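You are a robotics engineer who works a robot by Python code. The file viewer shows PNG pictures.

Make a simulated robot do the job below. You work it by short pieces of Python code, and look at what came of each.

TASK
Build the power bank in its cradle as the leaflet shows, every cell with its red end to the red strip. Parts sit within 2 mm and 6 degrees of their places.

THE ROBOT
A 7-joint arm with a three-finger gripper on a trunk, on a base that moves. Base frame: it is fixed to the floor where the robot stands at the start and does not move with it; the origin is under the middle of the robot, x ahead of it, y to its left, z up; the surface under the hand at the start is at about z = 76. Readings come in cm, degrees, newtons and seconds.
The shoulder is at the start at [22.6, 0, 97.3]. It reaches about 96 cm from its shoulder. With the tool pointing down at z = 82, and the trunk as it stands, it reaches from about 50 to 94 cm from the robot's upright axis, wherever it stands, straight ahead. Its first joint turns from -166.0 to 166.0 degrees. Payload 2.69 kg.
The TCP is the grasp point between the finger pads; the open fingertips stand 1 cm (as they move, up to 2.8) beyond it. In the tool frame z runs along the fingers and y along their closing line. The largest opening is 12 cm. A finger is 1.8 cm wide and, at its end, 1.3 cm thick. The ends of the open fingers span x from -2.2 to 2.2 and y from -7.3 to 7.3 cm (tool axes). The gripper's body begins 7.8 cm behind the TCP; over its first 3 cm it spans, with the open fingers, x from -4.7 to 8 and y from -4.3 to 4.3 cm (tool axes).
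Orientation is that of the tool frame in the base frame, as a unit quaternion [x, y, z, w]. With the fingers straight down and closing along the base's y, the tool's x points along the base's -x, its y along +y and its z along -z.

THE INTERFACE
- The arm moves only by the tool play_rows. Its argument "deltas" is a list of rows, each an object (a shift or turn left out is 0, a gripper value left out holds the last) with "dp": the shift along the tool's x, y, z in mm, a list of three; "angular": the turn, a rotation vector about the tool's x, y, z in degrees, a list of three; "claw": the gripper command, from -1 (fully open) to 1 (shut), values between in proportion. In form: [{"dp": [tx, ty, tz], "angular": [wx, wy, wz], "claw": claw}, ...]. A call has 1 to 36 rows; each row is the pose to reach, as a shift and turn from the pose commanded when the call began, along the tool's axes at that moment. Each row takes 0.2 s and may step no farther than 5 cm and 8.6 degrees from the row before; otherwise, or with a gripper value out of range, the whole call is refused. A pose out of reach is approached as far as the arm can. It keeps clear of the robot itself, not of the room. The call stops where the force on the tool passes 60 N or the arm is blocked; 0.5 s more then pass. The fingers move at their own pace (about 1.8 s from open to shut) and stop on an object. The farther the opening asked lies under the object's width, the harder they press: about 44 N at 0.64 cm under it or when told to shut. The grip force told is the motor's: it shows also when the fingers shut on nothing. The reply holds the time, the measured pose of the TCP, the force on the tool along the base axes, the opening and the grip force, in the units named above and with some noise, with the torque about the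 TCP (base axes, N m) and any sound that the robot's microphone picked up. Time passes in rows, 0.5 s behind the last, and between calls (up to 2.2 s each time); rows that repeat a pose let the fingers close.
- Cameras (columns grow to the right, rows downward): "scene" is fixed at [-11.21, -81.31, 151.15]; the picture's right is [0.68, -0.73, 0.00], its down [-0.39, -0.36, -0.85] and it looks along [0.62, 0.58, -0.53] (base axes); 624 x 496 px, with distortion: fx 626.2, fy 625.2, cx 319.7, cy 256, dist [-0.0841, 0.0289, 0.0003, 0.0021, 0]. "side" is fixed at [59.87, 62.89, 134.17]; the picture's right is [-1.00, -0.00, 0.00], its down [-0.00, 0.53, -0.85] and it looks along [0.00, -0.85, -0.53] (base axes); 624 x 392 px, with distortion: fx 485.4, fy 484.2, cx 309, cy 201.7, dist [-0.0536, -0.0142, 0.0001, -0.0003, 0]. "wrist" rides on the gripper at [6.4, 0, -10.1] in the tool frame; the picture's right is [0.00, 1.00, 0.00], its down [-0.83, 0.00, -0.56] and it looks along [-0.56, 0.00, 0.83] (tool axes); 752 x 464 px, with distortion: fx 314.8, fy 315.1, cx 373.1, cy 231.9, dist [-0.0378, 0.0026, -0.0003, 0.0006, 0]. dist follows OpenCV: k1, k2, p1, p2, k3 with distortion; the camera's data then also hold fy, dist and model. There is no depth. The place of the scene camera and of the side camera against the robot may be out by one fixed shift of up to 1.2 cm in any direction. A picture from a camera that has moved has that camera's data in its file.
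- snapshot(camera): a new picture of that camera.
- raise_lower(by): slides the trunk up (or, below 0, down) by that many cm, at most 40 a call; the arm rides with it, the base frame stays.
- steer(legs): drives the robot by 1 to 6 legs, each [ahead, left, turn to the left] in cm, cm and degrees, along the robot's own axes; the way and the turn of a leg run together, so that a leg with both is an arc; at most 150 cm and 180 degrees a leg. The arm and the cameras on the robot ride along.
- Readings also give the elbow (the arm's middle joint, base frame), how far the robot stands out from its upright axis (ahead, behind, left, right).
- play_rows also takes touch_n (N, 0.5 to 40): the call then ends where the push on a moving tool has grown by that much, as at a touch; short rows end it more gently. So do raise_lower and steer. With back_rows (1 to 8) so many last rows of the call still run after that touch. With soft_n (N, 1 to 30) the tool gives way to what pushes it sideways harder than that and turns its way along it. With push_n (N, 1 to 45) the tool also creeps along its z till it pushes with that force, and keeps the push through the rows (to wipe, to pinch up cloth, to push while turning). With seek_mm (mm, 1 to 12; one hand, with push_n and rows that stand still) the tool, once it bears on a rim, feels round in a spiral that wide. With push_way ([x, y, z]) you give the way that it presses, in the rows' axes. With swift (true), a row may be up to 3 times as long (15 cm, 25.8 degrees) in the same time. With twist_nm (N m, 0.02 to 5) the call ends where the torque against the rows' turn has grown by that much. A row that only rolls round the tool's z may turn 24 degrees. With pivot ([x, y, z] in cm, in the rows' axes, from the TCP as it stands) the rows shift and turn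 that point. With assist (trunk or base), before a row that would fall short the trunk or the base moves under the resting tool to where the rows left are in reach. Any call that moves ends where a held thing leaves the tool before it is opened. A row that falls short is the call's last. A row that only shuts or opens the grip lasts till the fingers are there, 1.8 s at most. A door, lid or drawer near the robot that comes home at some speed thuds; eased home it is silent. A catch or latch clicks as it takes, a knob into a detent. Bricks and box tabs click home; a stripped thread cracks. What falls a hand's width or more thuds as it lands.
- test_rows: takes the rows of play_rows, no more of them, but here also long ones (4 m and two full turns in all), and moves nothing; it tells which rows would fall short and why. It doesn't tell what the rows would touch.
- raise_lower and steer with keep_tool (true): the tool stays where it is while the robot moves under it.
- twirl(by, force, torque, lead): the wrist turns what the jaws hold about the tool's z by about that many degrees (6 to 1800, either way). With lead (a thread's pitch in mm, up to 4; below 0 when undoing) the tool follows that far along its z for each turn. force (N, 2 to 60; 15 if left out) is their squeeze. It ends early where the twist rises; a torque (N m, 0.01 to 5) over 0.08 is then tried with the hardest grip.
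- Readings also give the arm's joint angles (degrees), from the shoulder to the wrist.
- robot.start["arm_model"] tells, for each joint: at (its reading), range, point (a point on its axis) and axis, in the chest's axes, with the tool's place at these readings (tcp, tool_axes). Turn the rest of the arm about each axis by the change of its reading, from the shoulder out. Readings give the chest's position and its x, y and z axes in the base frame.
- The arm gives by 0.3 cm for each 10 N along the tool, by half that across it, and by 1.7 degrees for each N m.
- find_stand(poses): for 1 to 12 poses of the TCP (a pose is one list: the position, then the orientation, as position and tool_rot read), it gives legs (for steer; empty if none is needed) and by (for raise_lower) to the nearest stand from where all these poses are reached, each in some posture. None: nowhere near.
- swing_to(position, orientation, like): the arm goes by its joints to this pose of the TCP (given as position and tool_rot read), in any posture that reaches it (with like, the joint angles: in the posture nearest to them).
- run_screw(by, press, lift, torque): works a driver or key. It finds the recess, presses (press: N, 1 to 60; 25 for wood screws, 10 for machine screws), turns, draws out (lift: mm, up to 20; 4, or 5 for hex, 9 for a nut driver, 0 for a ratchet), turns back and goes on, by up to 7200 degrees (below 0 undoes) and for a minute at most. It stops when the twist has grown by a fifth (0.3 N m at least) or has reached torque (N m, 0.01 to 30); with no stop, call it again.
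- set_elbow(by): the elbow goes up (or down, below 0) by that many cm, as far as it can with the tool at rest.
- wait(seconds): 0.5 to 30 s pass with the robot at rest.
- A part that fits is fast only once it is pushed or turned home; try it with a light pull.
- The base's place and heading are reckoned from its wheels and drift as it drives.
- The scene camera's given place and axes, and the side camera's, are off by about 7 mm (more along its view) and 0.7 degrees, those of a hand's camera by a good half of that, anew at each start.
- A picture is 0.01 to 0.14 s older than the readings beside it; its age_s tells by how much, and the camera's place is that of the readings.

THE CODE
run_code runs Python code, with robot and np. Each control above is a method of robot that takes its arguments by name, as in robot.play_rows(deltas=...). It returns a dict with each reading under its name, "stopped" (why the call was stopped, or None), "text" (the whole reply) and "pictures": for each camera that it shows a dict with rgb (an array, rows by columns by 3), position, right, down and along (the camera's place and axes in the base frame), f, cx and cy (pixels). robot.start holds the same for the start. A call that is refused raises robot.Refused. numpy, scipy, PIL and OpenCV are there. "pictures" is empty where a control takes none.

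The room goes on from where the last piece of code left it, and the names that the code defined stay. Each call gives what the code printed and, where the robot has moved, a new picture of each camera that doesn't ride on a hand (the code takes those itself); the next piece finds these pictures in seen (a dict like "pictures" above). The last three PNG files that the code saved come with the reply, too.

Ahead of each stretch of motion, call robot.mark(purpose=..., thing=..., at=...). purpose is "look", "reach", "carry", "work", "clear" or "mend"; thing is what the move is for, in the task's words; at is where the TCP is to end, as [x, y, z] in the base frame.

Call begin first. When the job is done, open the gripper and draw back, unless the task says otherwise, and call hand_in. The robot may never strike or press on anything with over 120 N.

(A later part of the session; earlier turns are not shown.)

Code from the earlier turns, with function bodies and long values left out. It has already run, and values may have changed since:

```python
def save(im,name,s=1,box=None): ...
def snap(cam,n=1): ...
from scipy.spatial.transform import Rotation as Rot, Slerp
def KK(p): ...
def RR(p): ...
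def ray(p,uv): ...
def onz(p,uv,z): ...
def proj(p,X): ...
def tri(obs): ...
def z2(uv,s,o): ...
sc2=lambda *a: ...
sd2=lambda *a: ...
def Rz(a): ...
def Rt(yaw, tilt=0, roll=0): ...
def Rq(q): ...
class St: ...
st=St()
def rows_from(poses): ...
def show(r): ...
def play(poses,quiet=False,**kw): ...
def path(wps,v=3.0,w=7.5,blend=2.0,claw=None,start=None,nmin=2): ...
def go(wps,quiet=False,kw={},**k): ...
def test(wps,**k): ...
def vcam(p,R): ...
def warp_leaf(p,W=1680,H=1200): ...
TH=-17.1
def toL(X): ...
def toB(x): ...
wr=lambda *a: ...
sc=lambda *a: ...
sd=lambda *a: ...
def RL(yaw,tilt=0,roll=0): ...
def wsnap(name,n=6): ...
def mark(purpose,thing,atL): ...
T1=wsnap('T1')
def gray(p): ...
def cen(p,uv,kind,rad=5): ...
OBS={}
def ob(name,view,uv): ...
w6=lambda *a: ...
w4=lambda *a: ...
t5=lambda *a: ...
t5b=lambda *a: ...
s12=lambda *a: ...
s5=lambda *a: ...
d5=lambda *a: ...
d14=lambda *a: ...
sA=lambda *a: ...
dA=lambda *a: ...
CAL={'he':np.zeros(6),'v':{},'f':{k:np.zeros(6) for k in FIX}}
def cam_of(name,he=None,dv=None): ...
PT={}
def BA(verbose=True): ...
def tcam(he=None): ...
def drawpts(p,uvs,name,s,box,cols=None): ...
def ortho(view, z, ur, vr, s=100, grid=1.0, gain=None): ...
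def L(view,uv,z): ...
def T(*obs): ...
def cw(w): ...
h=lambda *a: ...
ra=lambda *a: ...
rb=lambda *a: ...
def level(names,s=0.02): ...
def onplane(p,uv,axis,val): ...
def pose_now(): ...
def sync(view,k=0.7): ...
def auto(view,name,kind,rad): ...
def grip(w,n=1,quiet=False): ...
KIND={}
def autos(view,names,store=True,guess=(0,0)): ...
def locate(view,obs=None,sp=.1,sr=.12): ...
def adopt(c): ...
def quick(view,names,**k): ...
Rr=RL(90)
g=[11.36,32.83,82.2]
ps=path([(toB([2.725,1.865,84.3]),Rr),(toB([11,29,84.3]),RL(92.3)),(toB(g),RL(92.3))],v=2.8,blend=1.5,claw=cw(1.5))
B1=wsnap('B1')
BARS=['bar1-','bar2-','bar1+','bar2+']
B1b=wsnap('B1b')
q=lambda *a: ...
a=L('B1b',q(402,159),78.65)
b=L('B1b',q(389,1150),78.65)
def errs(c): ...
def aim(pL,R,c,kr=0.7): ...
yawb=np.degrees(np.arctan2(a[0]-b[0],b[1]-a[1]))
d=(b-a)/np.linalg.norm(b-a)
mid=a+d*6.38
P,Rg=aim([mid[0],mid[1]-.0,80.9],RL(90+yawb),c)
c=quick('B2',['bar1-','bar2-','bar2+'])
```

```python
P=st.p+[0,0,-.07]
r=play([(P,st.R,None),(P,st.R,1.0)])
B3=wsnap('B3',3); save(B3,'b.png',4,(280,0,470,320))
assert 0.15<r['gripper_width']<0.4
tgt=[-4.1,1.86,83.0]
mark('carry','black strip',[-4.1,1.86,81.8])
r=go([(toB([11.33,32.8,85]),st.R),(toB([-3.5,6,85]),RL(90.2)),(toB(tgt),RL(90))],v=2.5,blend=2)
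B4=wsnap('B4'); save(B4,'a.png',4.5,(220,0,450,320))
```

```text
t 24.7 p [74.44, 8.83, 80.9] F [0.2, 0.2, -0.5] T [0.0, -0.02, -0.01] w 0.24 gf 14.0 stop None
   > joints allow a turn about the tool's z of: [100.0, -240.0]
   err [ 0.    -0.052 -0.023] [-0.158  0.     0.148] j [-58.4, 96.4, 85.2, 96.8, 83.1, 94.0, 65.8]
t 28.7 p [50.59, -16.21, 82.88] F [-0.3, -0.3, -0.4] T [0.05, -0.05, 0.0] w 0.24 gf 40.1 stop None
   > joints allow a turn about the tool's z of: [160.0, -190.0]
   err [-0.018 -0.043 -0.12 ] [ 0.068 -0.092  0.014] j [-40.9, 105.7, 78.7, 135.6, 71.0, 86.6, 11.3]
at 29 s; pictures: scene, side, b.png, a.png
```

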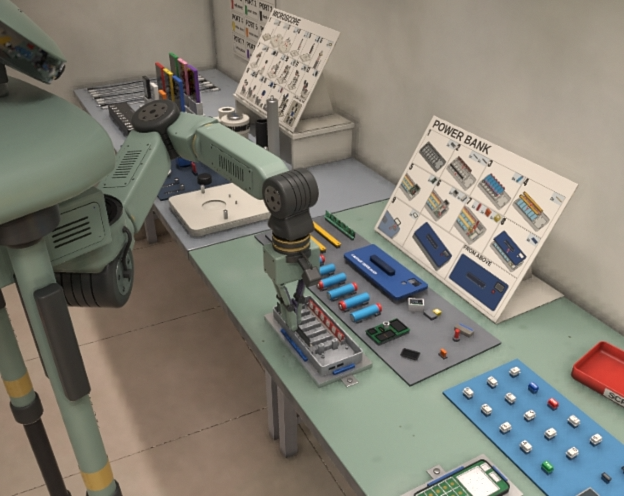

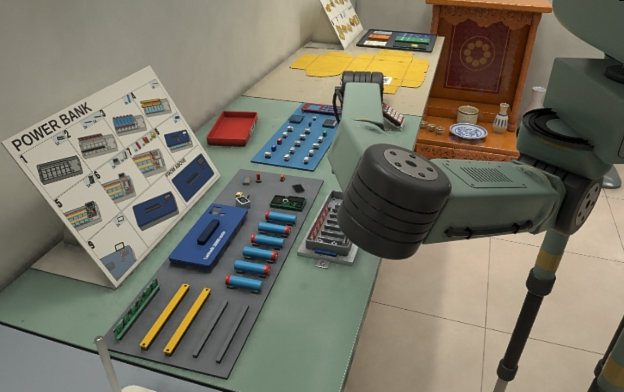

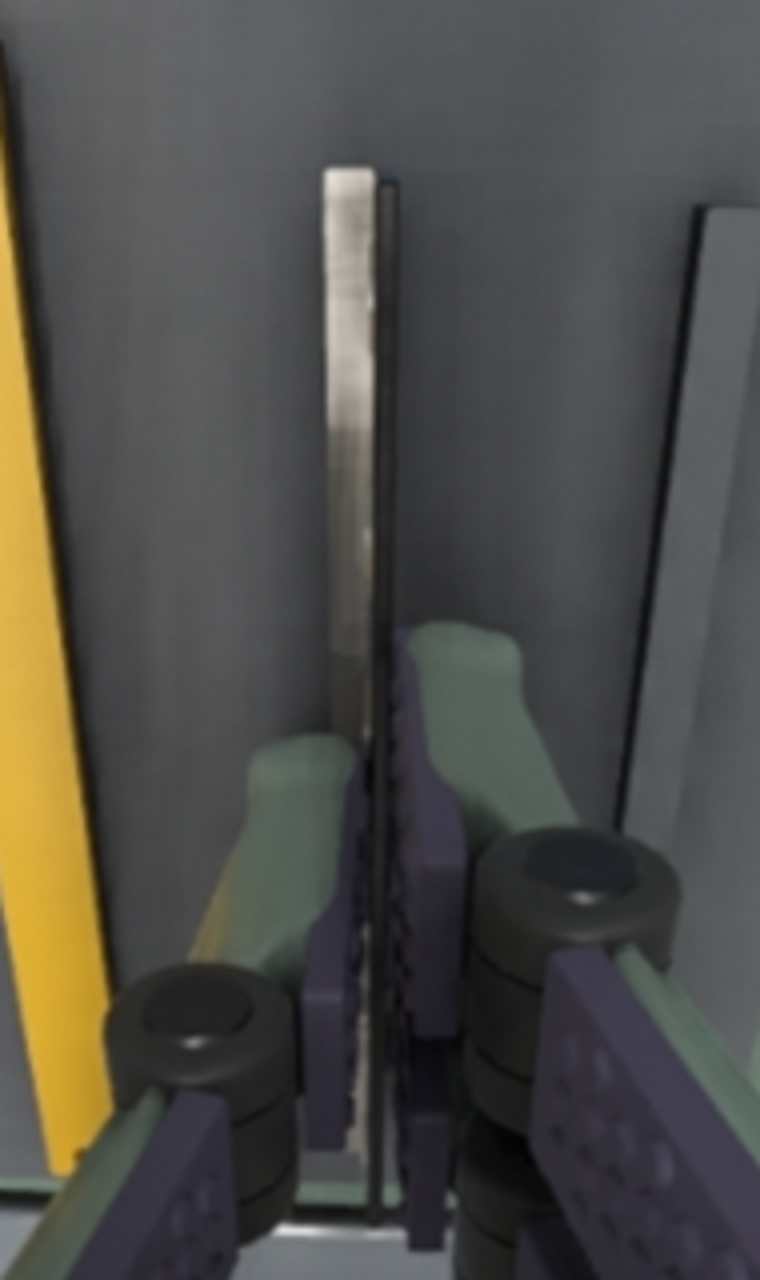

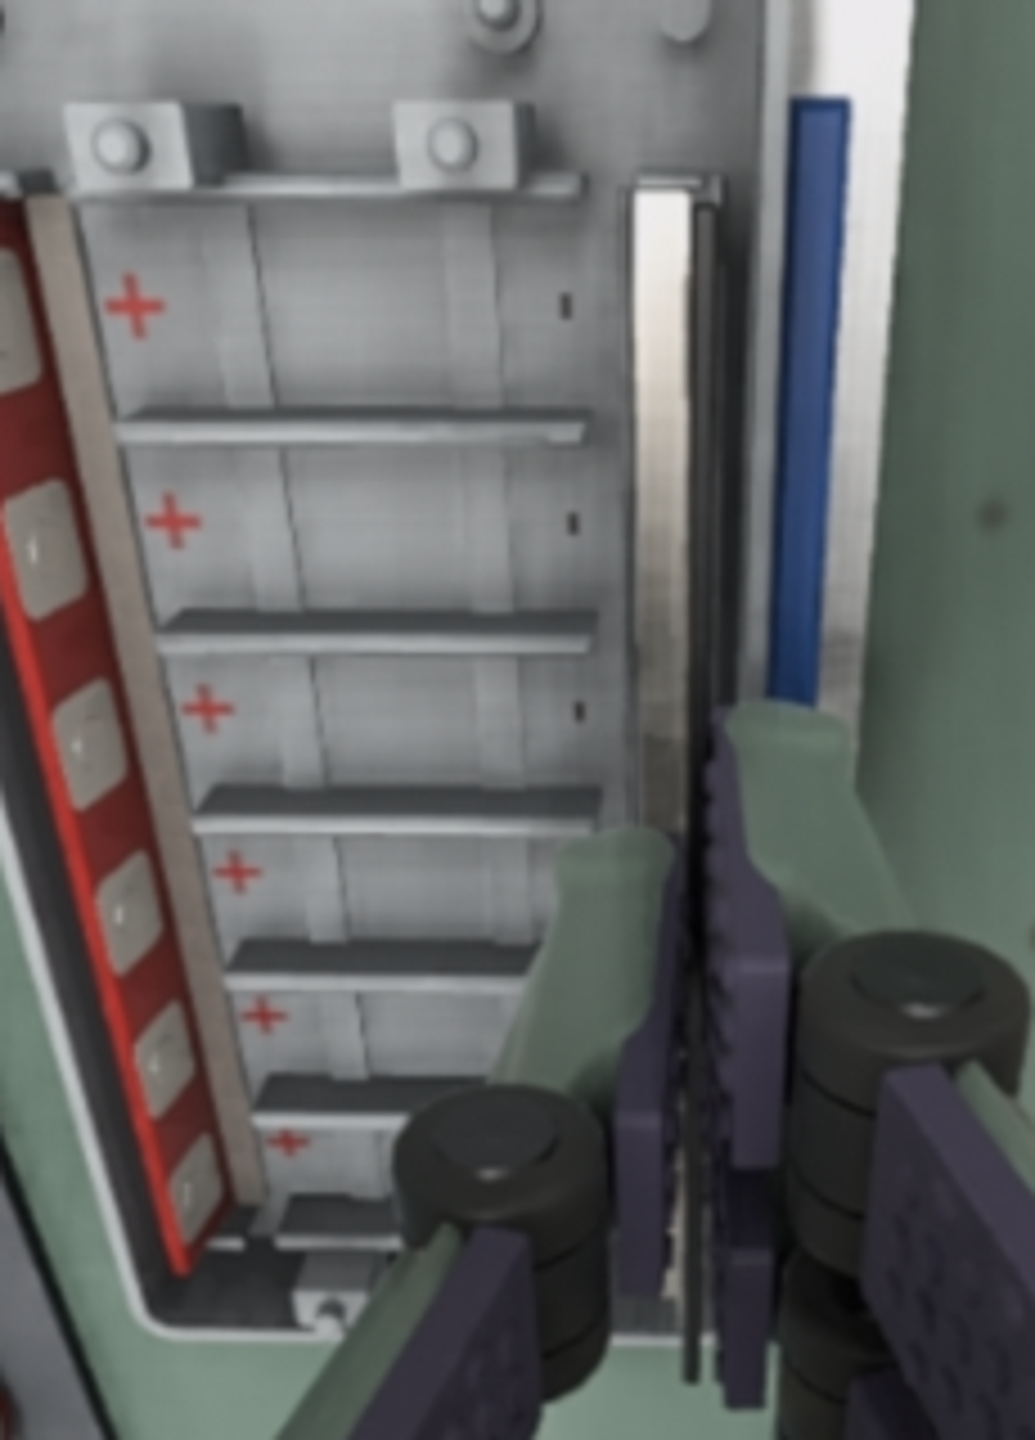

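```python
TRN=[f'plus{i}' for i in range(6)]+['minus0','minus1','minus2']
c=quick('B4',TRN)
q=lambda *a:z2(a,4.5,(220,0)); q7=lambda *a:z2(a,4.5,(330,0))
ob('pinFR','B4',q(119,146)); ob('pinNR','B4',q(451,144)); ob('spot','B4',cen(B4,q(992,514),'dark',6))
BA(False); c=locate('B4')
tc=tcam()
A=onplane(tc,q(704,203),2,2.27); B=onplane(tc,q(692,1383),2,2.27); Fo=onplane(tc,q(633,191),2,3.88); print(A,B,Fo)
for X in(A,B,Fo): print(toL(c['tp']+c['tR']@X))
print('red top far',T(('B4',q(180,1274)),('R7',q7(181,1336))),'foot edge',T(('B4',q(67,197)),('R7',q7(275,193))),'foot root',T(('B4',q(24,197)),('R7',q7(222,195))),T(('B4',q(234,1203)),('R7',q7(212,1260))))
save(np.vstack([ortho('B4',78.05,(-5,4),(-7,10),85),ortho('B4',77.0,(-5,4),(-7,10),85)]),'a.png')
```

```text
plus0 [-0.3 -1. ] plus1 [-0.1 -1.3] plus2 [-0.  -1.4] plus3 [-0.  -1.3] plus4 [-0.  -1.4] plus5 [ 0.1 -1.4] minus0 [-0.6 -1.2] minus1 [-0.5 -1.2] minus2 [-0.5 -1.5] 
locate B4 d [-0.015  0.045  0.096  0.022 -0.016 -0.07 ] rms 0.08 max 0.1 TCP L [-4.165  1.738 82.84 ] rot [ 0.062 -0.012  0.084] cmd [-4.1   1.86 83.  ]
plus0 [-0.1  0.1] plus1 [-0.  -0.1] plus2 [ 0.1 -0.1] plus3 [0.  0.1] plus4 [ 0. -0.] plus5 [ 0.1 -0. ] minus0 [-0. -0.] minus1 [-0.   0.1] minus2 [-0.  -0.1] 
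locate B4 d [-0.015  0.045  0.096  0.022 -0.016 -0.07 ] rms 0.08 max 0.1 TCP L [-4.165  1.738 82.84 ] rot [ 0.062 -0.012  0.084] cmd [-4.1   1.86 83.  ]
he [ 0.635  0.013  0.207  0.521 -0.032 -0.113] sd [0.032 0.037 0.034 0.111 0.102 0.112]
B1 [ 0.01   0.026  0.043  0.012 -0.024  0.016] rms 0.17 []
B1b [ 0.01   0.026  0.043  0.012 -0.024  0.016] rms 0.17 []
B2 [ 0.007  0.043  0.008  0.005 -0.004  0.027] rms 0.04 []
B4 [ 0.007  0.008  0.056  0.023  0.019 -0.033] rms 19.22 [('spot', array([10.8, 93.6]))]
D [-0.256 -0.644 -0.568  0.002  0.214 -0.187] rms 0.18 []
R1 [ 0.056 -0.054 -0.026 -0.013  0.011 -0.015] rms 0.17 []
R2 [-0.064 -0.043 -0.064 -0.026  0.034 -0.034] rms 0.16 []
R4 [ 0.065 -0.001 -0.081 -0.044 -0.046 -0.023] rms 0.14 []
R5 [ 0.01   0.03  -0.005  0.021  0.007 -0.048] rms 0.08 []
R6 [-0.093  0.009  0.041  0.009  0.033 -0.004] rms 0.17 []
R7 [-0.028  0.041 -0.021  0.004 -0.004  0.078] rms 0.18 []
S [-0.003 -0.13  -0.634 -0.122 -0.137  0.551] rms 0.26 []
T1 [ 0.034 -0.054 -0.006 -0.01   0.006  0.002] rms 0.12 []
W0 [-0.012 -0.029  0.015 -0.032 -0.018  0.015] rms 0.21 [('pcbNL', array([0.2, 1.4]))]
locate B4 d [ 0.011  0.006  0.073  0.041  0.082 -0.057] rms 19.18 max 93.4 TCP L [-4.128  1.708 82.817] rot [0.051 0.087 0.097] cmd [-4.1   1.86 83.  ]
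[ 6.279 -0.01   2.27 ] [-6.489 -0.017  2.27 ] [ 6.287 -0.617  3.88 ]
[-4.112 -4.569 80.541]
[-4.126  8.199 80.553]
[-3.507 -4.575 78.93 ]
red top far (array([ 2.96,  8.34, 78.58]), np.float64(0.2)) foot edge (array([ 2.11, -4.47, 77.06]), np.float64(0.5)) foot root (array([ 2.59, -4.46, 76.93]), np.float64(0.2)) (array([ 2.55,  8.19, 77.25]), np.float64(0.4))
at 29 s; pictures: a.png
```

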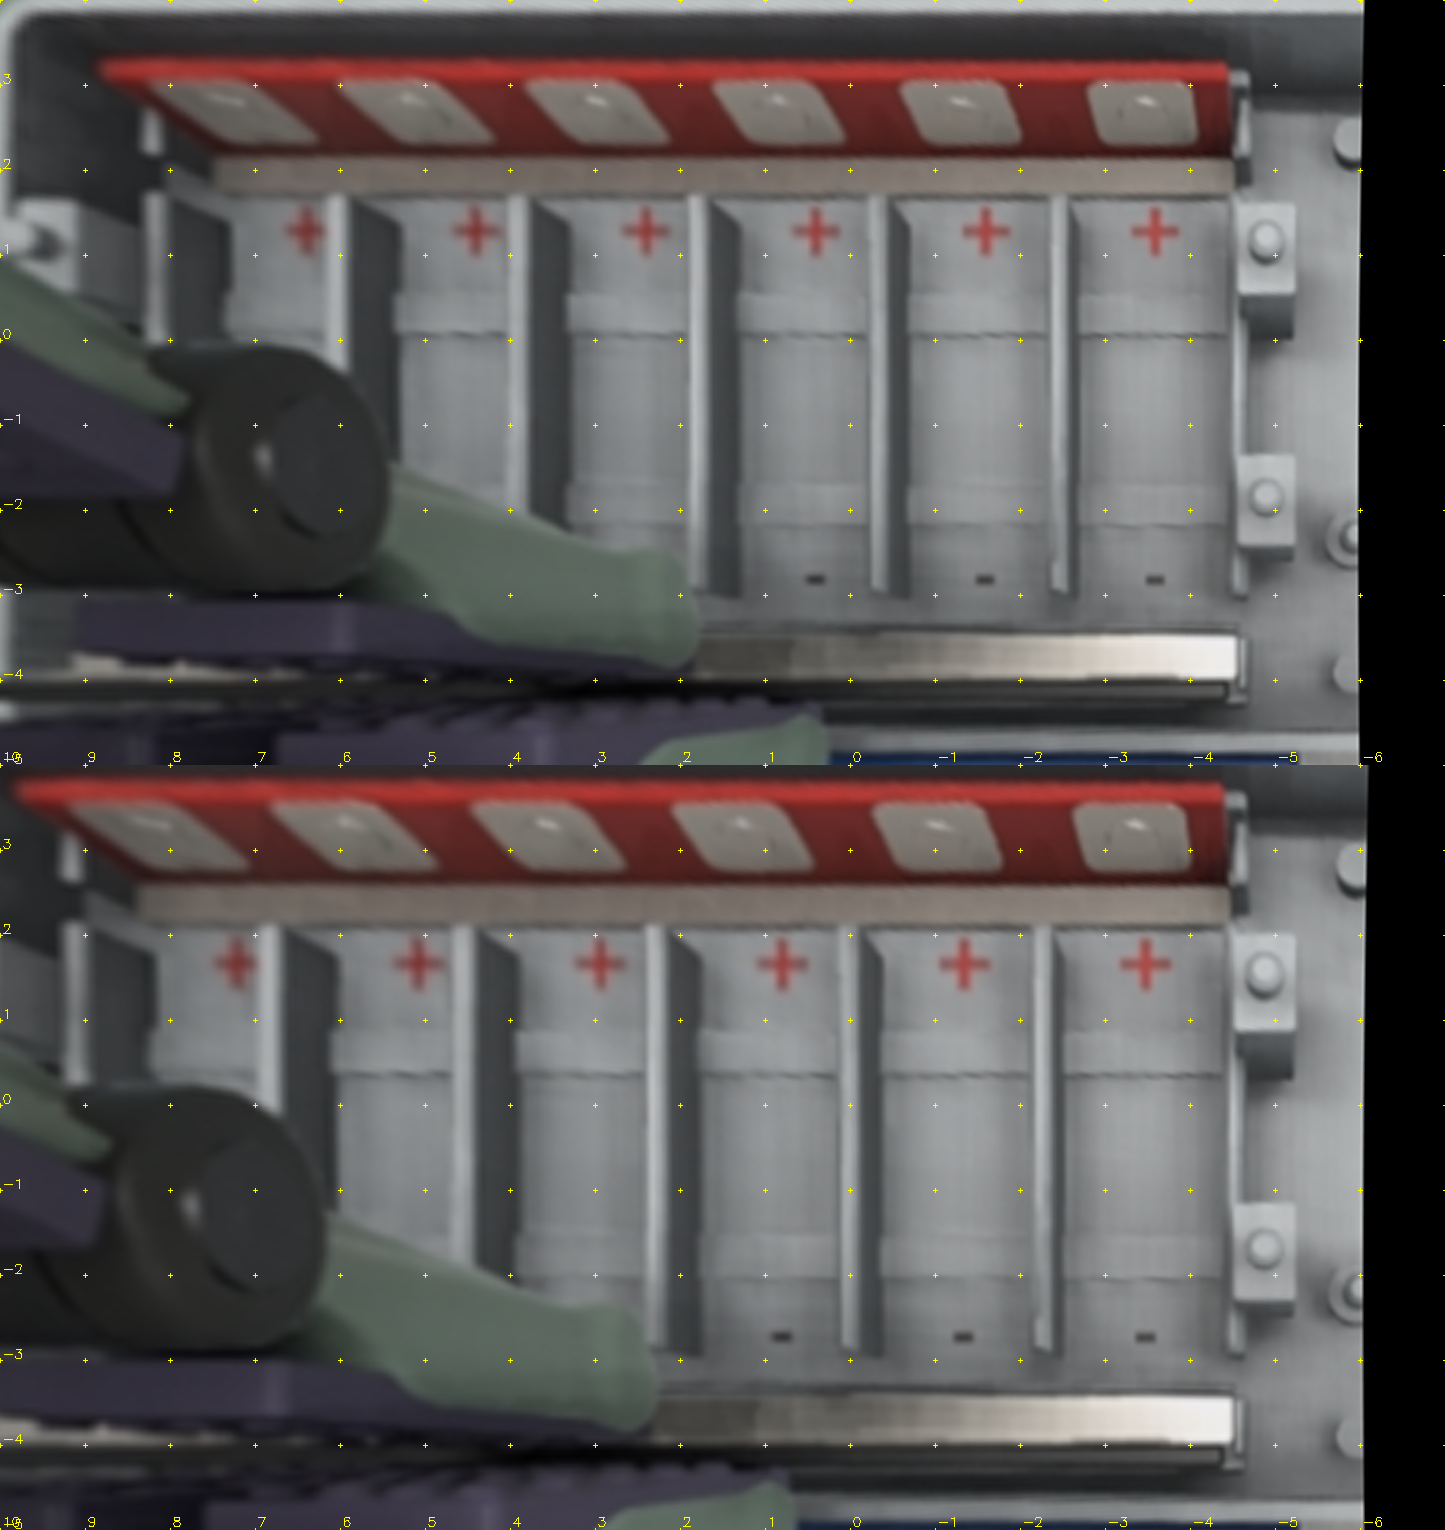

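```python
OBS['spot'].pop('B4'); BA(False); c=locate('B4')
def tray0():
    P={k:toL(v) for k,v in PT.items()}
    return np.mean([P[k][0] for k in('pinFR','pinNR','bossF','bossN')]),np.mean([P[f'{s}{i}'][1] for s in('plus','minus') for i in range(6)]),P['plus0'][2]
U0,V0,ZF=tray0(); print(U0,V0,ZF,[toL(PT[k]) for k in('pinFR','pinNR','plus0','plus5','minus0','minus5')])
mid=(A+B)/2
for X in(A,B,Fo): print(toL(c['tp']+c['tR']@X))
tg=np.array([U0-3.45,V0,82.15])+[mid[1],mid[0],0]
st.p=st.p+0.3*(c['tp']-st.p)
P,Rg=aim(tg,RL(90),c); print(tg)
r=play(path([(P,Rg)],v=.5))
B5=wsnap('B5'); c=quick('B5',TRN)
for X in(A,B,Fo): print(toL(c['tp']+c['tR']@X)-[U0,V0,0])
save(B5,'a.png',8,(320,0,440,160))
```

```text
he [ 0.634  0.016  0.208  0.53  -0.031 -0.11 ] sd [0.032 0.037 0.034 0.111 0.102 0.112]
B1 [ 0.01   0.026  0.043  0.012 -0.024  0.016] rms 0.17 []
B1b [ 0.01   0.026  0.043  0.012 -0.024  0.016] rms 0.17 []
B2 [ 0.007  0.043  0.008  0.005 -0.004  0.027] rms 0.04 []
B4 [ 0.014  0.008  0.032  0.009 -0.016 -0.027] rms 0.08 []
D [-0.247 -0.636 -0.547  0.006  0.226 -0.189] rms 0.19 []
R1 [ 0.055 -0.053 -0.026 -0.012  0.012 -0.015] rms 0.17 []
R2 [-0.064 -0.043 -0.064 -0.026  0.034 -0.034] rms 0.16 []
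R4 [ 0.065 -0.003 -0.072 -0.025 -0.022 -0.024] rms 0.14 []
R5 [ 0.007  0.029 -0.001  0.023  0.008 -0.048] rms 0.07 []
R6 [-0.096  0.009  0.045  0.01   0.034 -0.004] rms 0.17 []
R7 [-0.031  0.041 -0.018  0.005 -0.003  0.078] rms 0.18 []
S [-0.001 -0.126 -0.591 -0.125 -0.118  0.545] rms 0.25 []
T1 [ 0.032 -0.053 -0.005 -0.014  0.008  0.   ] rms 0.12 []
W0 [-0.01  -0.029  0.017 -0.027 -0.011  0.011] rms 0.2 [('pcbNL', array([0.2, 1.4]))]
locate B4 d [ 0.014  0.008  0.04   0.012 -0.006 -0.045] rms 0.07 max 0.2 TCP L [-4.127  1.711 82.784] rot [ 0.049 -0.006  0.109] cmd [-4.1   1.86 83.  ]
-0.5934626718451594 1.9051333408323439 76.91892808162658 [array([ 0.795, -4.92 , 79.079]), array([-1.995, -4.913, 79.098]), array([ 1.688, -3.466, 76.919]), array([ 1.705,  7.273, 76.913]), array([-2.719, -3.465, 76.921]), array([-2.7  ,  7.275, 76.915])]
[-4.105 -4.566 80.508]
[-4.122  8.202 80.519]
[-3.497 -4.571 78.898]
[-4.057  1.8   82.15 ]
t 29.6 p [50.87, -16.15, 82.25] F [1.0, -0.1, 0.0] T [0.01, 0.02, 0.02] w 0.24 gf 40.3 stop None
   > joints allow a turn about the tool's z of: [160.0, -190.0]
   err [ 0.19  -0.008 -0.051] [-0.036  0.078  0.183] j [-41.0, 105.3, 79.6, 135.9, 71.9, 86.2, 11.4]
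plus0 [-1.1 -2.6] plus1 [-0.9 -2.3] plus2 [-0.9 -1.8] plus3 [-0.8 -1.5] plus4 [-0.7 -1.3] plus5 [-0.7 -0.9] minus0 [-0.2 -2.6] minus1 [-0.2 -2.2] minus2 [-0.2 -1.8] 
locate B5 d [ 0.025  0.106 -0.047  0.017  0.01   0.044] rms 0.08 max 0.1 TCP L [-4.066  1.809 82.225] rot [0.062 0.064 0.217] cmd [-4.038  1.904 82.301]
plus0 [-0.1  0.1] plus1 [-0.  -0.1] plus2 [-0.1  0. ] plus3 [-0.1 -0.1] plus4 [ 0.  -0.1] plus5 [-0.1  0.1] minus0 [0.1 0.1] minus1 [ 0.1 -0. ] minus2 [ 0.1 -0.1] 
locate B5 d [ 0.025  0.106 -0.047  0.017  0.01   0.044] rms 0.08 max 0.1 TCP L [-4.066  1.809 82.225] rot [0.062 0.064 0.218] cmd [-4.038  1.904 82.301]
[-3.451 -6.374 79.952]
[-3.475  6.394 79.958]
[-2.845 -6.38  78.341]
at 30 s; pictures: scene, side, a.png
```

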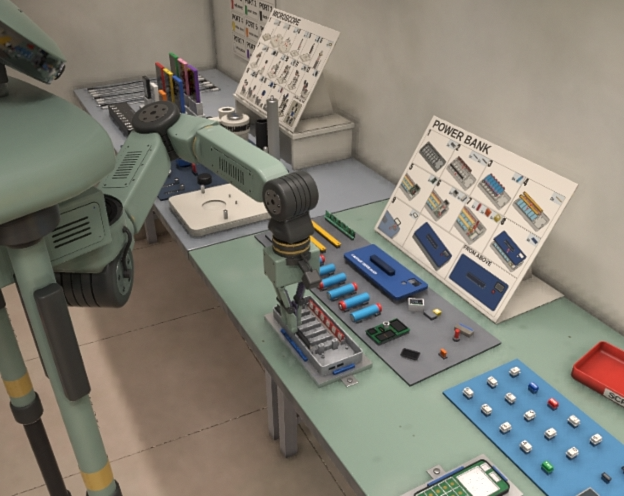

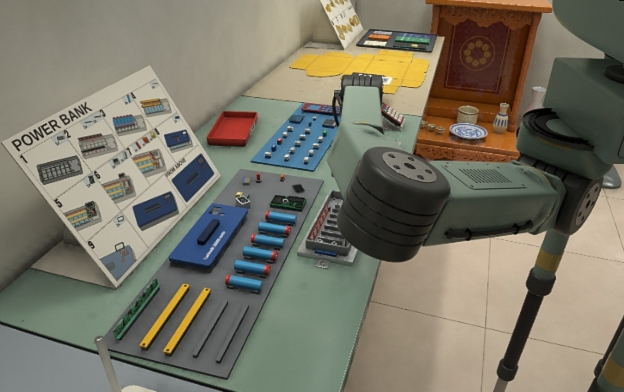

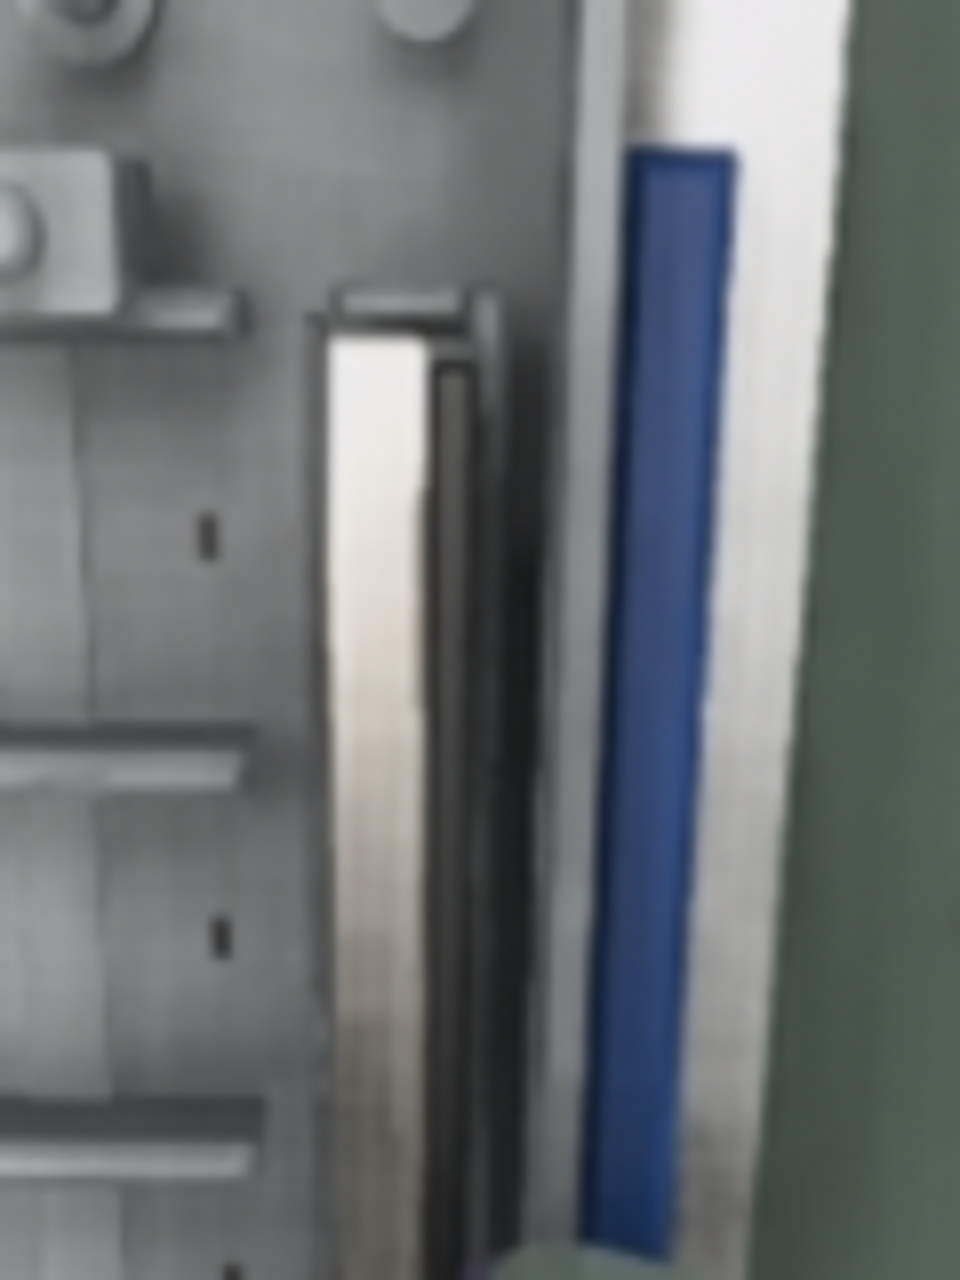

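```python
P=st.p+[0,0,-.40]
r=play([(st.p+[0,0,-.2],st.R,None),(P,st.R,None)])
B6=wsnap('B6'); c=quick('B6',TRN)
for X in(A,B,Fo): print(toL(c['tp']+c['tR']@X)-[U0,V0,0])
save(B6,'a.png',8,(320,0,440,160))
```

```text
t 30.4 p [50.74, -15.92, 81.96] F [-1.0, -0.1, -0.3] T [0.01, 0.05, -0.02] w 0.24 gf 39.4 stop None
   > joints allow a turn about the tool's z of: [160.0, -190.0]
   err [0.06  0.222 0.059] [0.124 0.054 0.091] j [-40.8, 105.1, 80.3, 136.0, 72.6, 85.9, 11.2]
plus0 [-2.4 -0.8] plus1 [-2.1 -0.4] plus2 [-2.1 -0.4] plus3 [-1.7 -0. ] plus4 [-1.6  0. ] plus5 [-1.5  0.2] minus0 [-2.  -0.9] minus1 [-1.7 -0.5] minus2 [-1.5 -0.4] 
locate B6 d [-0.056  0.06  -0.057  0.001  0.023 -0.028] rms 0.07 max 0.1 TCP L [-4.045  1.806 81.781] rot [0.104 0.033 0.129] cmd [-4.038  1.904 81.901]
plus0 [ 0. -0.] plus1 [0.  0.1] plus2 [-0.1 -0.1] plus3 [0.  0.1] plus4 [ 0. -0.] plus5 [-0.   0.1] minus0 [-0.  -0.1] minus1 [-0.   0.1] minus2 [ 0.  -0.1] 
locate B6 d [-0.056  0.06  -0.057  0.001  0.023 -0.028] rms 0.07 max 0.1 TCP L [-4.045  1.806 81.781] rot [0.104 0.033 0.129] cmd [-4.038  1.904 81.901]
[-3.437 -6.375 79.503]
[-3.442  6.393 79.519]
[-2.831 -6.381 77.893]
at 30 s; pictures: scene, side, a.png
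```

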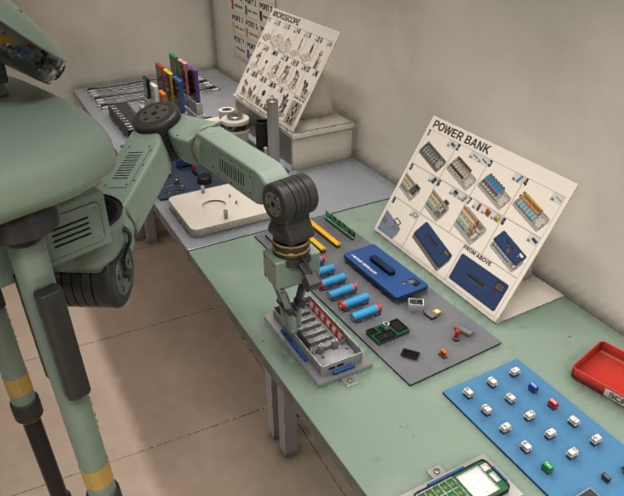

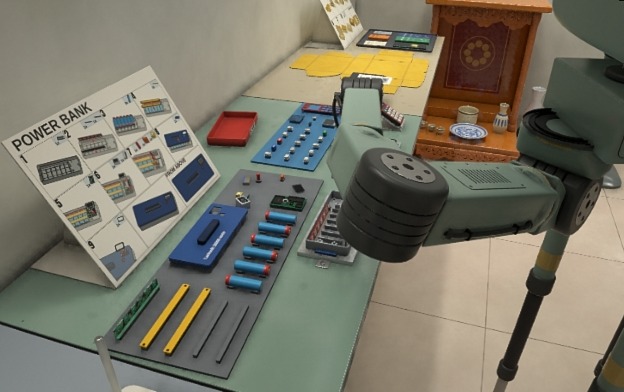

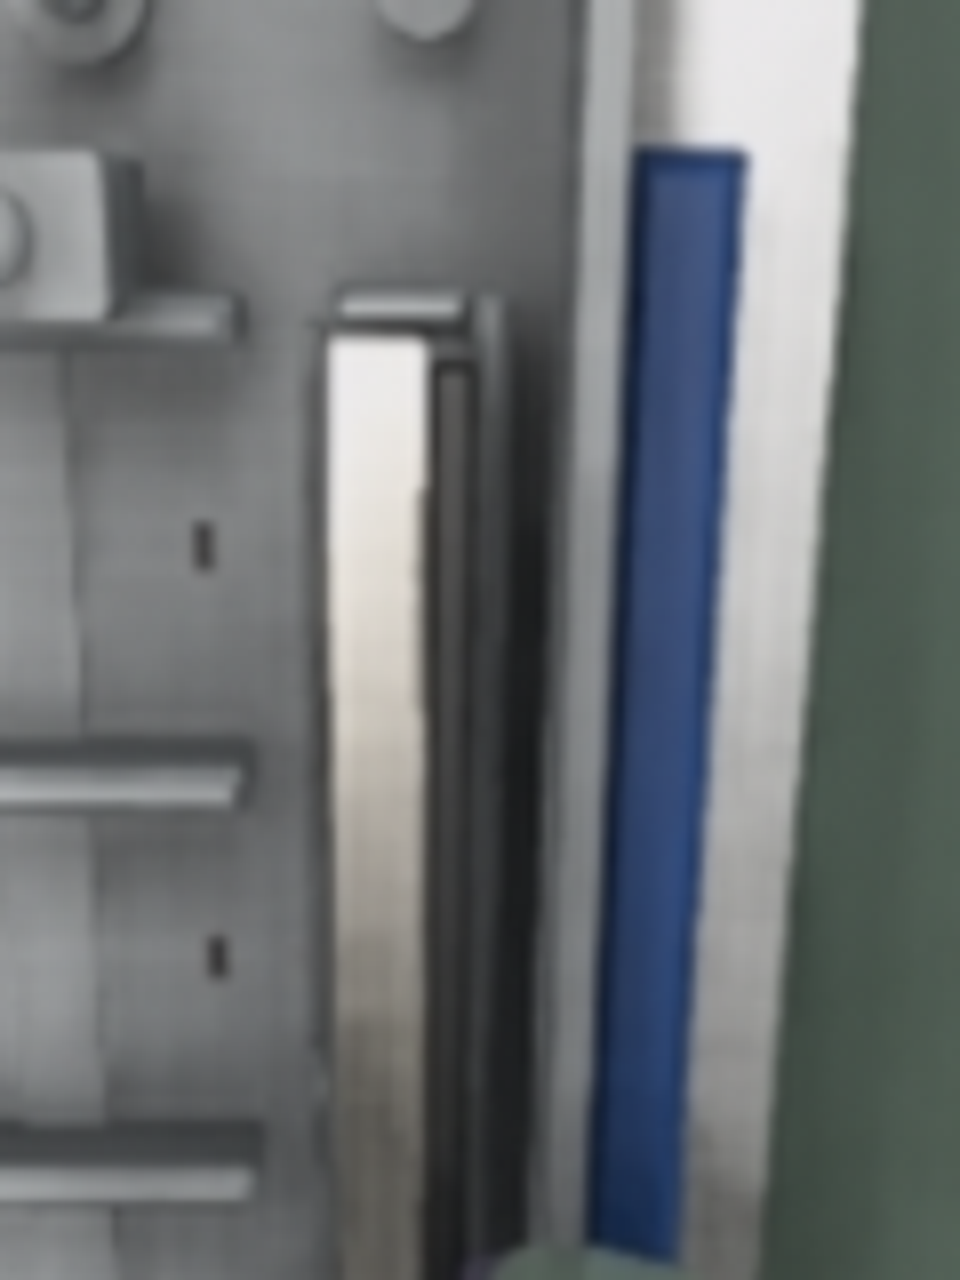

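```python
mark('clear','black strip',toL(st.p))
r=grip(0.9)
B7=wsnap('B7'); CAL['v']['B7']=np.zeros(6); c=quick('B7',TRN)
save(B7,'a.png',4.5,(220,0,450,320))
```

```text
t 31.0 p [50.74, -15.92, 81.96] F [0.0, 0.3, -0.2] T [-0.01, 0.01, -0.01] w 0.79 gf 0.1 stop None
   > mean force: [-0.3, 0.34, 0.07]
   > joints allow a turn about the tool's z of: [160.0, -190.0]
   err [0.06  0.222 0.059] [ 0.1   -0.106  0.091] j [-40.8, 105.1, 80.3, 136.1, 72.6, 85.9, 11.2]
plus0 [-2.5 -0.8] plus1 [-2.3 -0.4] plus2 [-2.1 -0.4] plus3 [-1.8  0. ] plus4 [-1.7 -0. ] plus5 [-1.6  0.4] minus0 [-2.  -0.8] minus1 [-1.9 -0.6] minus2 [-1.6 -0.4] 
locate B7 d [-0.06   0.061 -0.059 -0.002  0.03  -0.027] rms 0.08 max 0.2 TCP L [-4.048  1.804 81.777] rot [0.082 0.032 0.132] cmd [-4.038  1.904 81.901]
plus0 [-0. -0.] plus1 [0.  0.1] plus2 [-0.1 -0.1] plus3 [0.  0.1] plus4 [ 0.  -0.1] plus5 [-0.   0.2] minus0 [-0.  0.] minus1 [-0. -0.] minus2 [ 0.1 -0.1] 
locate B7 d [-0.06   0.061 -0.059 -0.002  0.03  -0.027] rms 0.08 max 0.2 TCP L [-4.048  1.804 81.777] rot [0.082 0.032 0.132] cmd [-4.038  1.904 81.901]
at 31 s; pictures: scene, side, a.png
```

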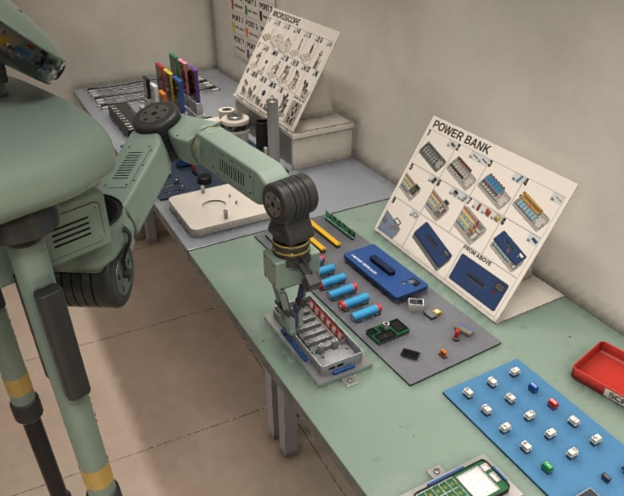

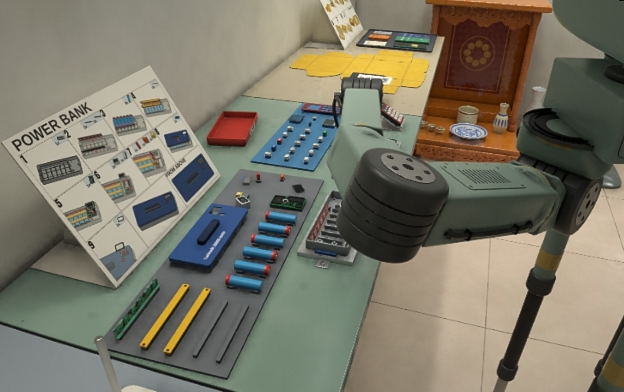

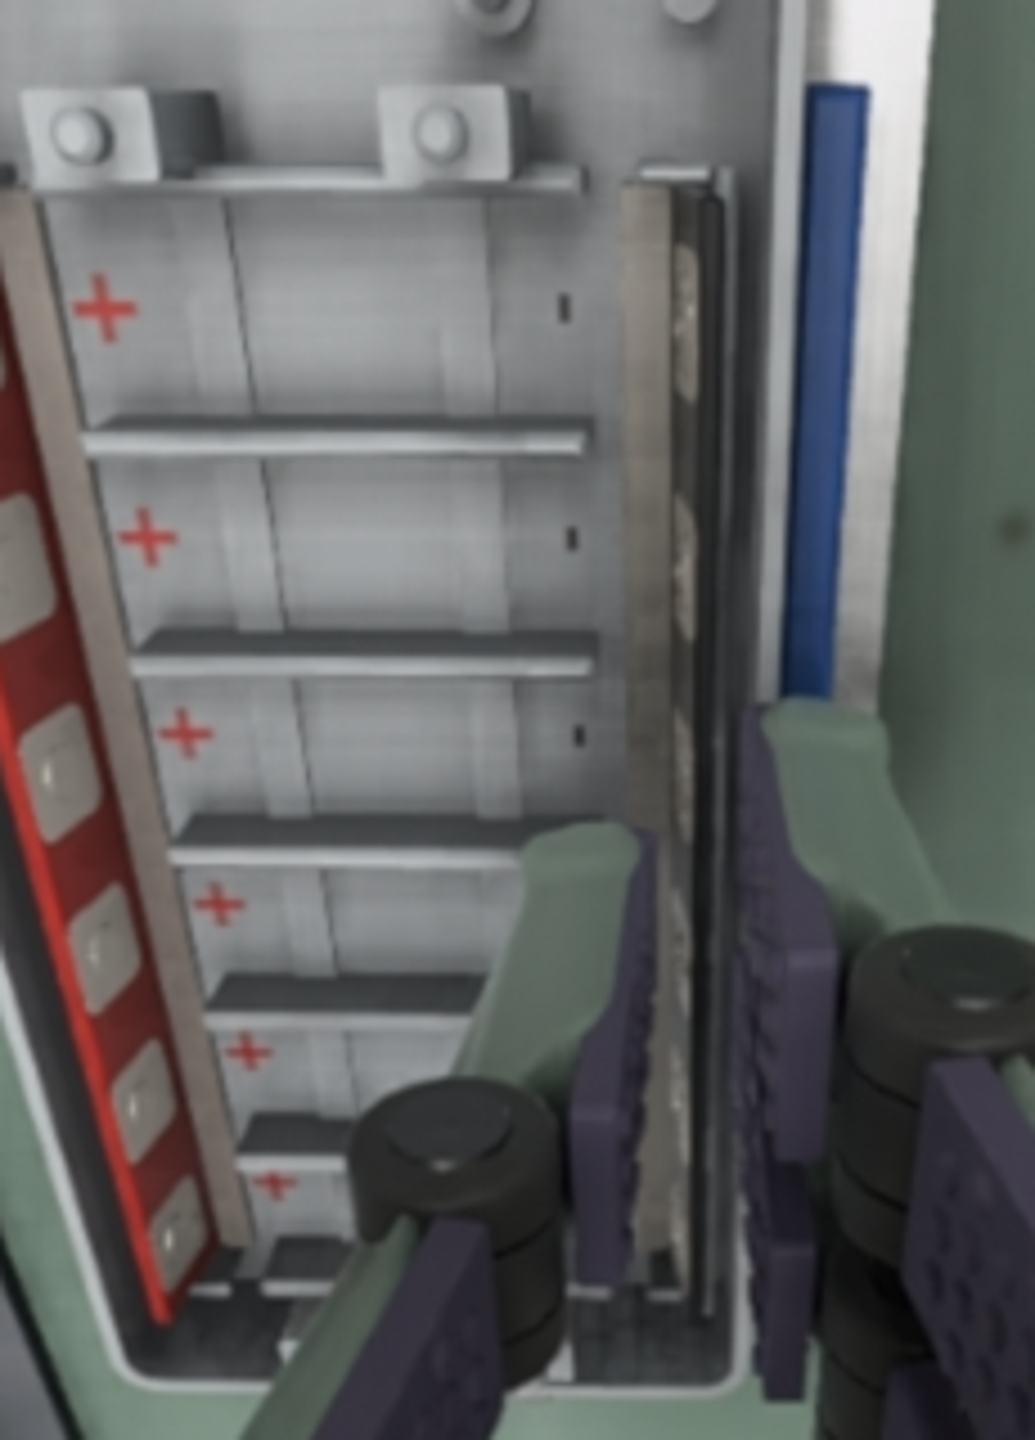

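```python
q=lambda *a:z2(a,4.5,(220,0))
save(B7,'a.png',14,(345,25,400,115)); save(B7,'b.png',14,(345,230,400,310))
for z in(78.5,78.7): print(z,L('B7',q(711,196),z)-[U0,V0,0],L('B7',q(701,1327),z)-[U0,V0,0])
for z in(77.0,77.2): print(z,L('B7',q(620,183),z)-[U0,V0,0],L('B7',q(671,185),z)-[U0,V0,0],L('B7',q(672,1250),z)-[U0,V0,0])
save(np.hstack([T1['rgb'][40:130,345:395],T1['rgb'][40:130,465:515]]),'w.png',14)
```

```text
78.5 [-3.498 -6.379 78.5  ] [-3.557  6.427 78.5  ]
78.7 [-3.497 -6.388 78.7  ] [-3.555  6.226 78.7  ]
77.0 [-2.679 -6.408 77.   ] [-3.141 -6.395 77.   ] [-3.148  6.438 77.   ]
77.2 [-2.689 -6.416 77.2  ] [-3.145 -6.403 77.2  ] [-3.152  6.257 77.2  ]
at 31 s; pictures: a.png, b.png, w.png
```

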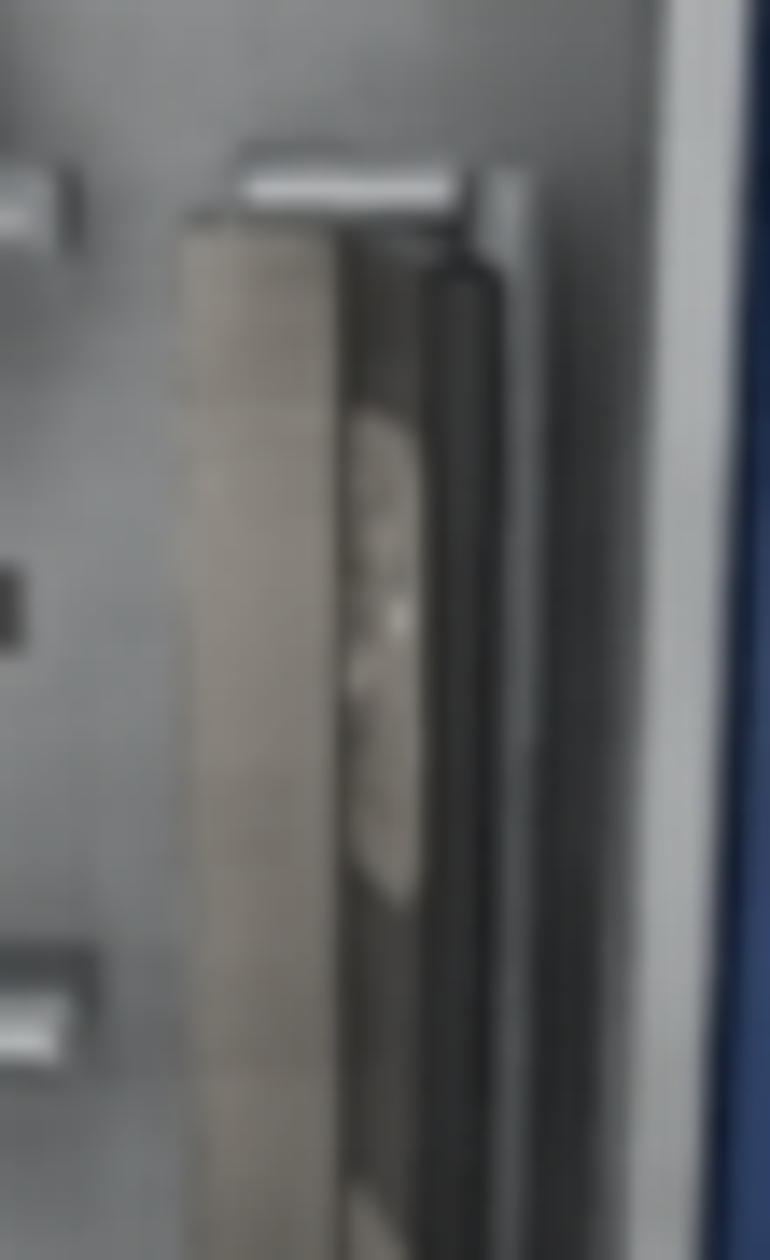

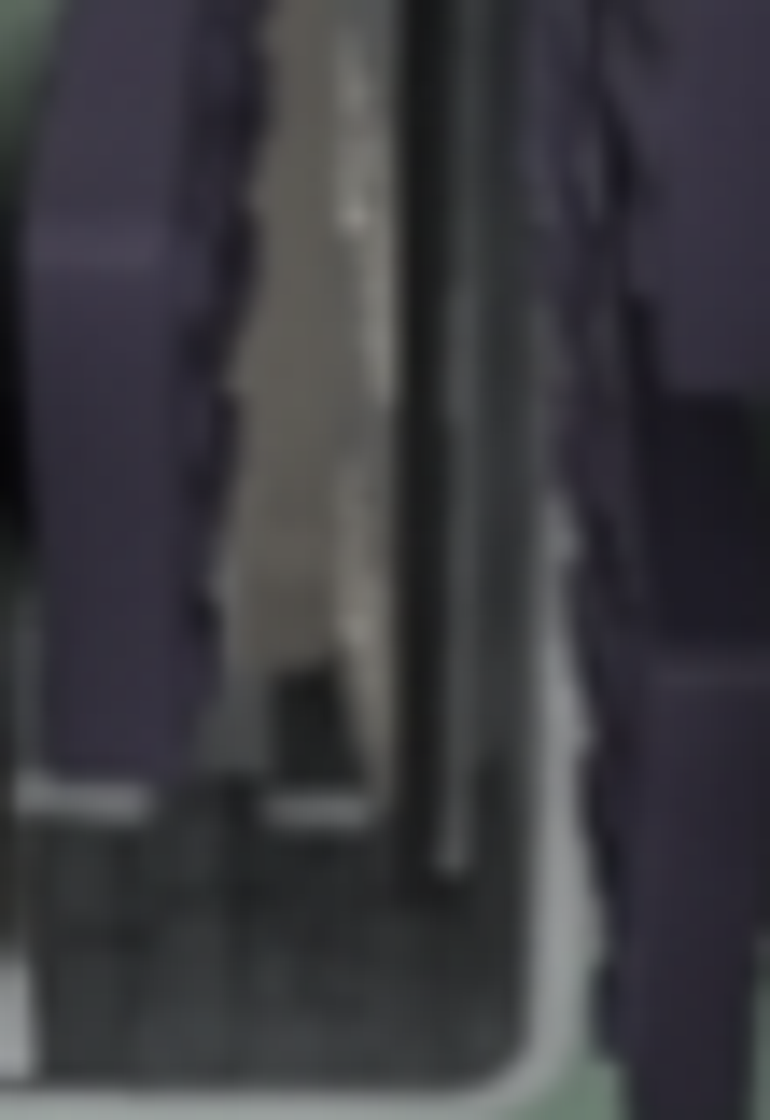

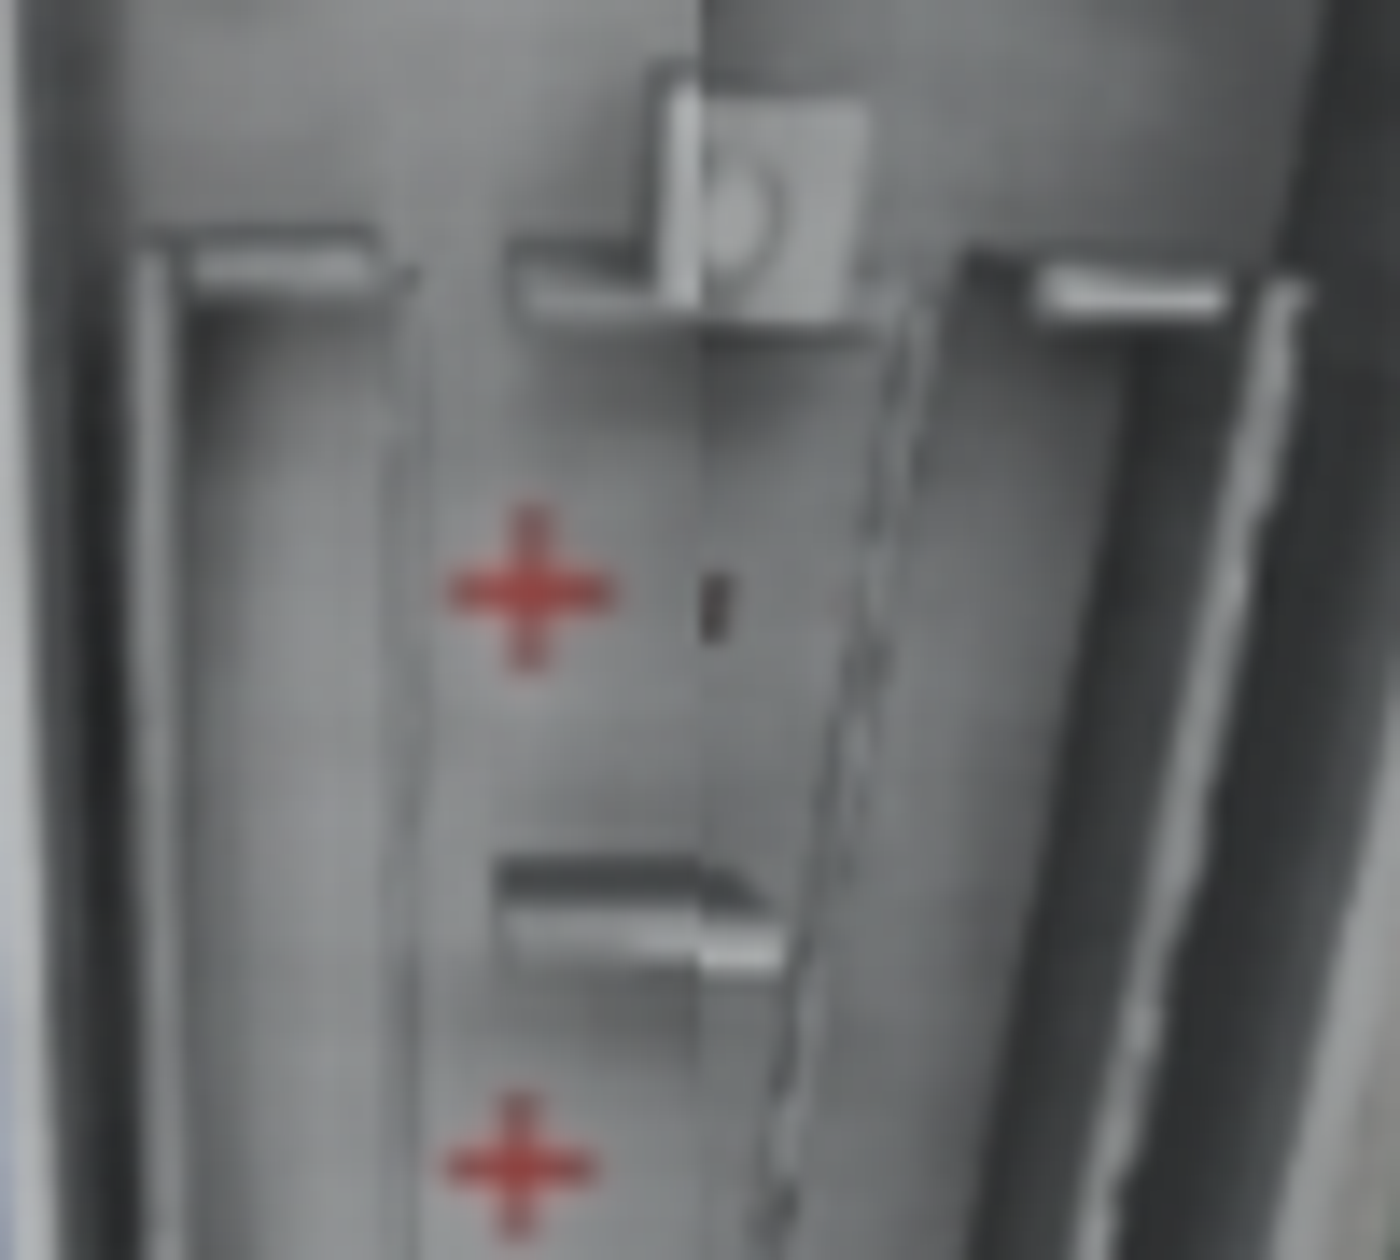

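```python
st.p=st.p+0.3*(c['tp']-st.p)
mark('mend','contact strips',[U0,V0,80.0])
p0=toL(st.p)
r=go([(toB(p0+[0,0,1.2]),st.R),(toB([U0-1,V0,83.0]),RL(20)),(toB([U0,V0,81.6]),RL(0))],v=1.2,w=8,blend=.8)
M1=wsnap('M1'); save(M1,'w.png',2)
```

```text
t 34.1 p [53.97, -17.04, 81.62] F [0.3, -0.5, -0.2] T [0.03, 0.03, 0.02] w 0.79 gf 0.0 stop None
   > joints allow a turn about the tool's z of: [70.0, -280.0]
   err [-0.003  0.115  0.02 ] [0.244 0.079 0.078] j [-36.9, 94.6, 78.0, 130.2, 78.7, 96.3, 102.7]
at 34 s; pictures: scene, side, w.png
```

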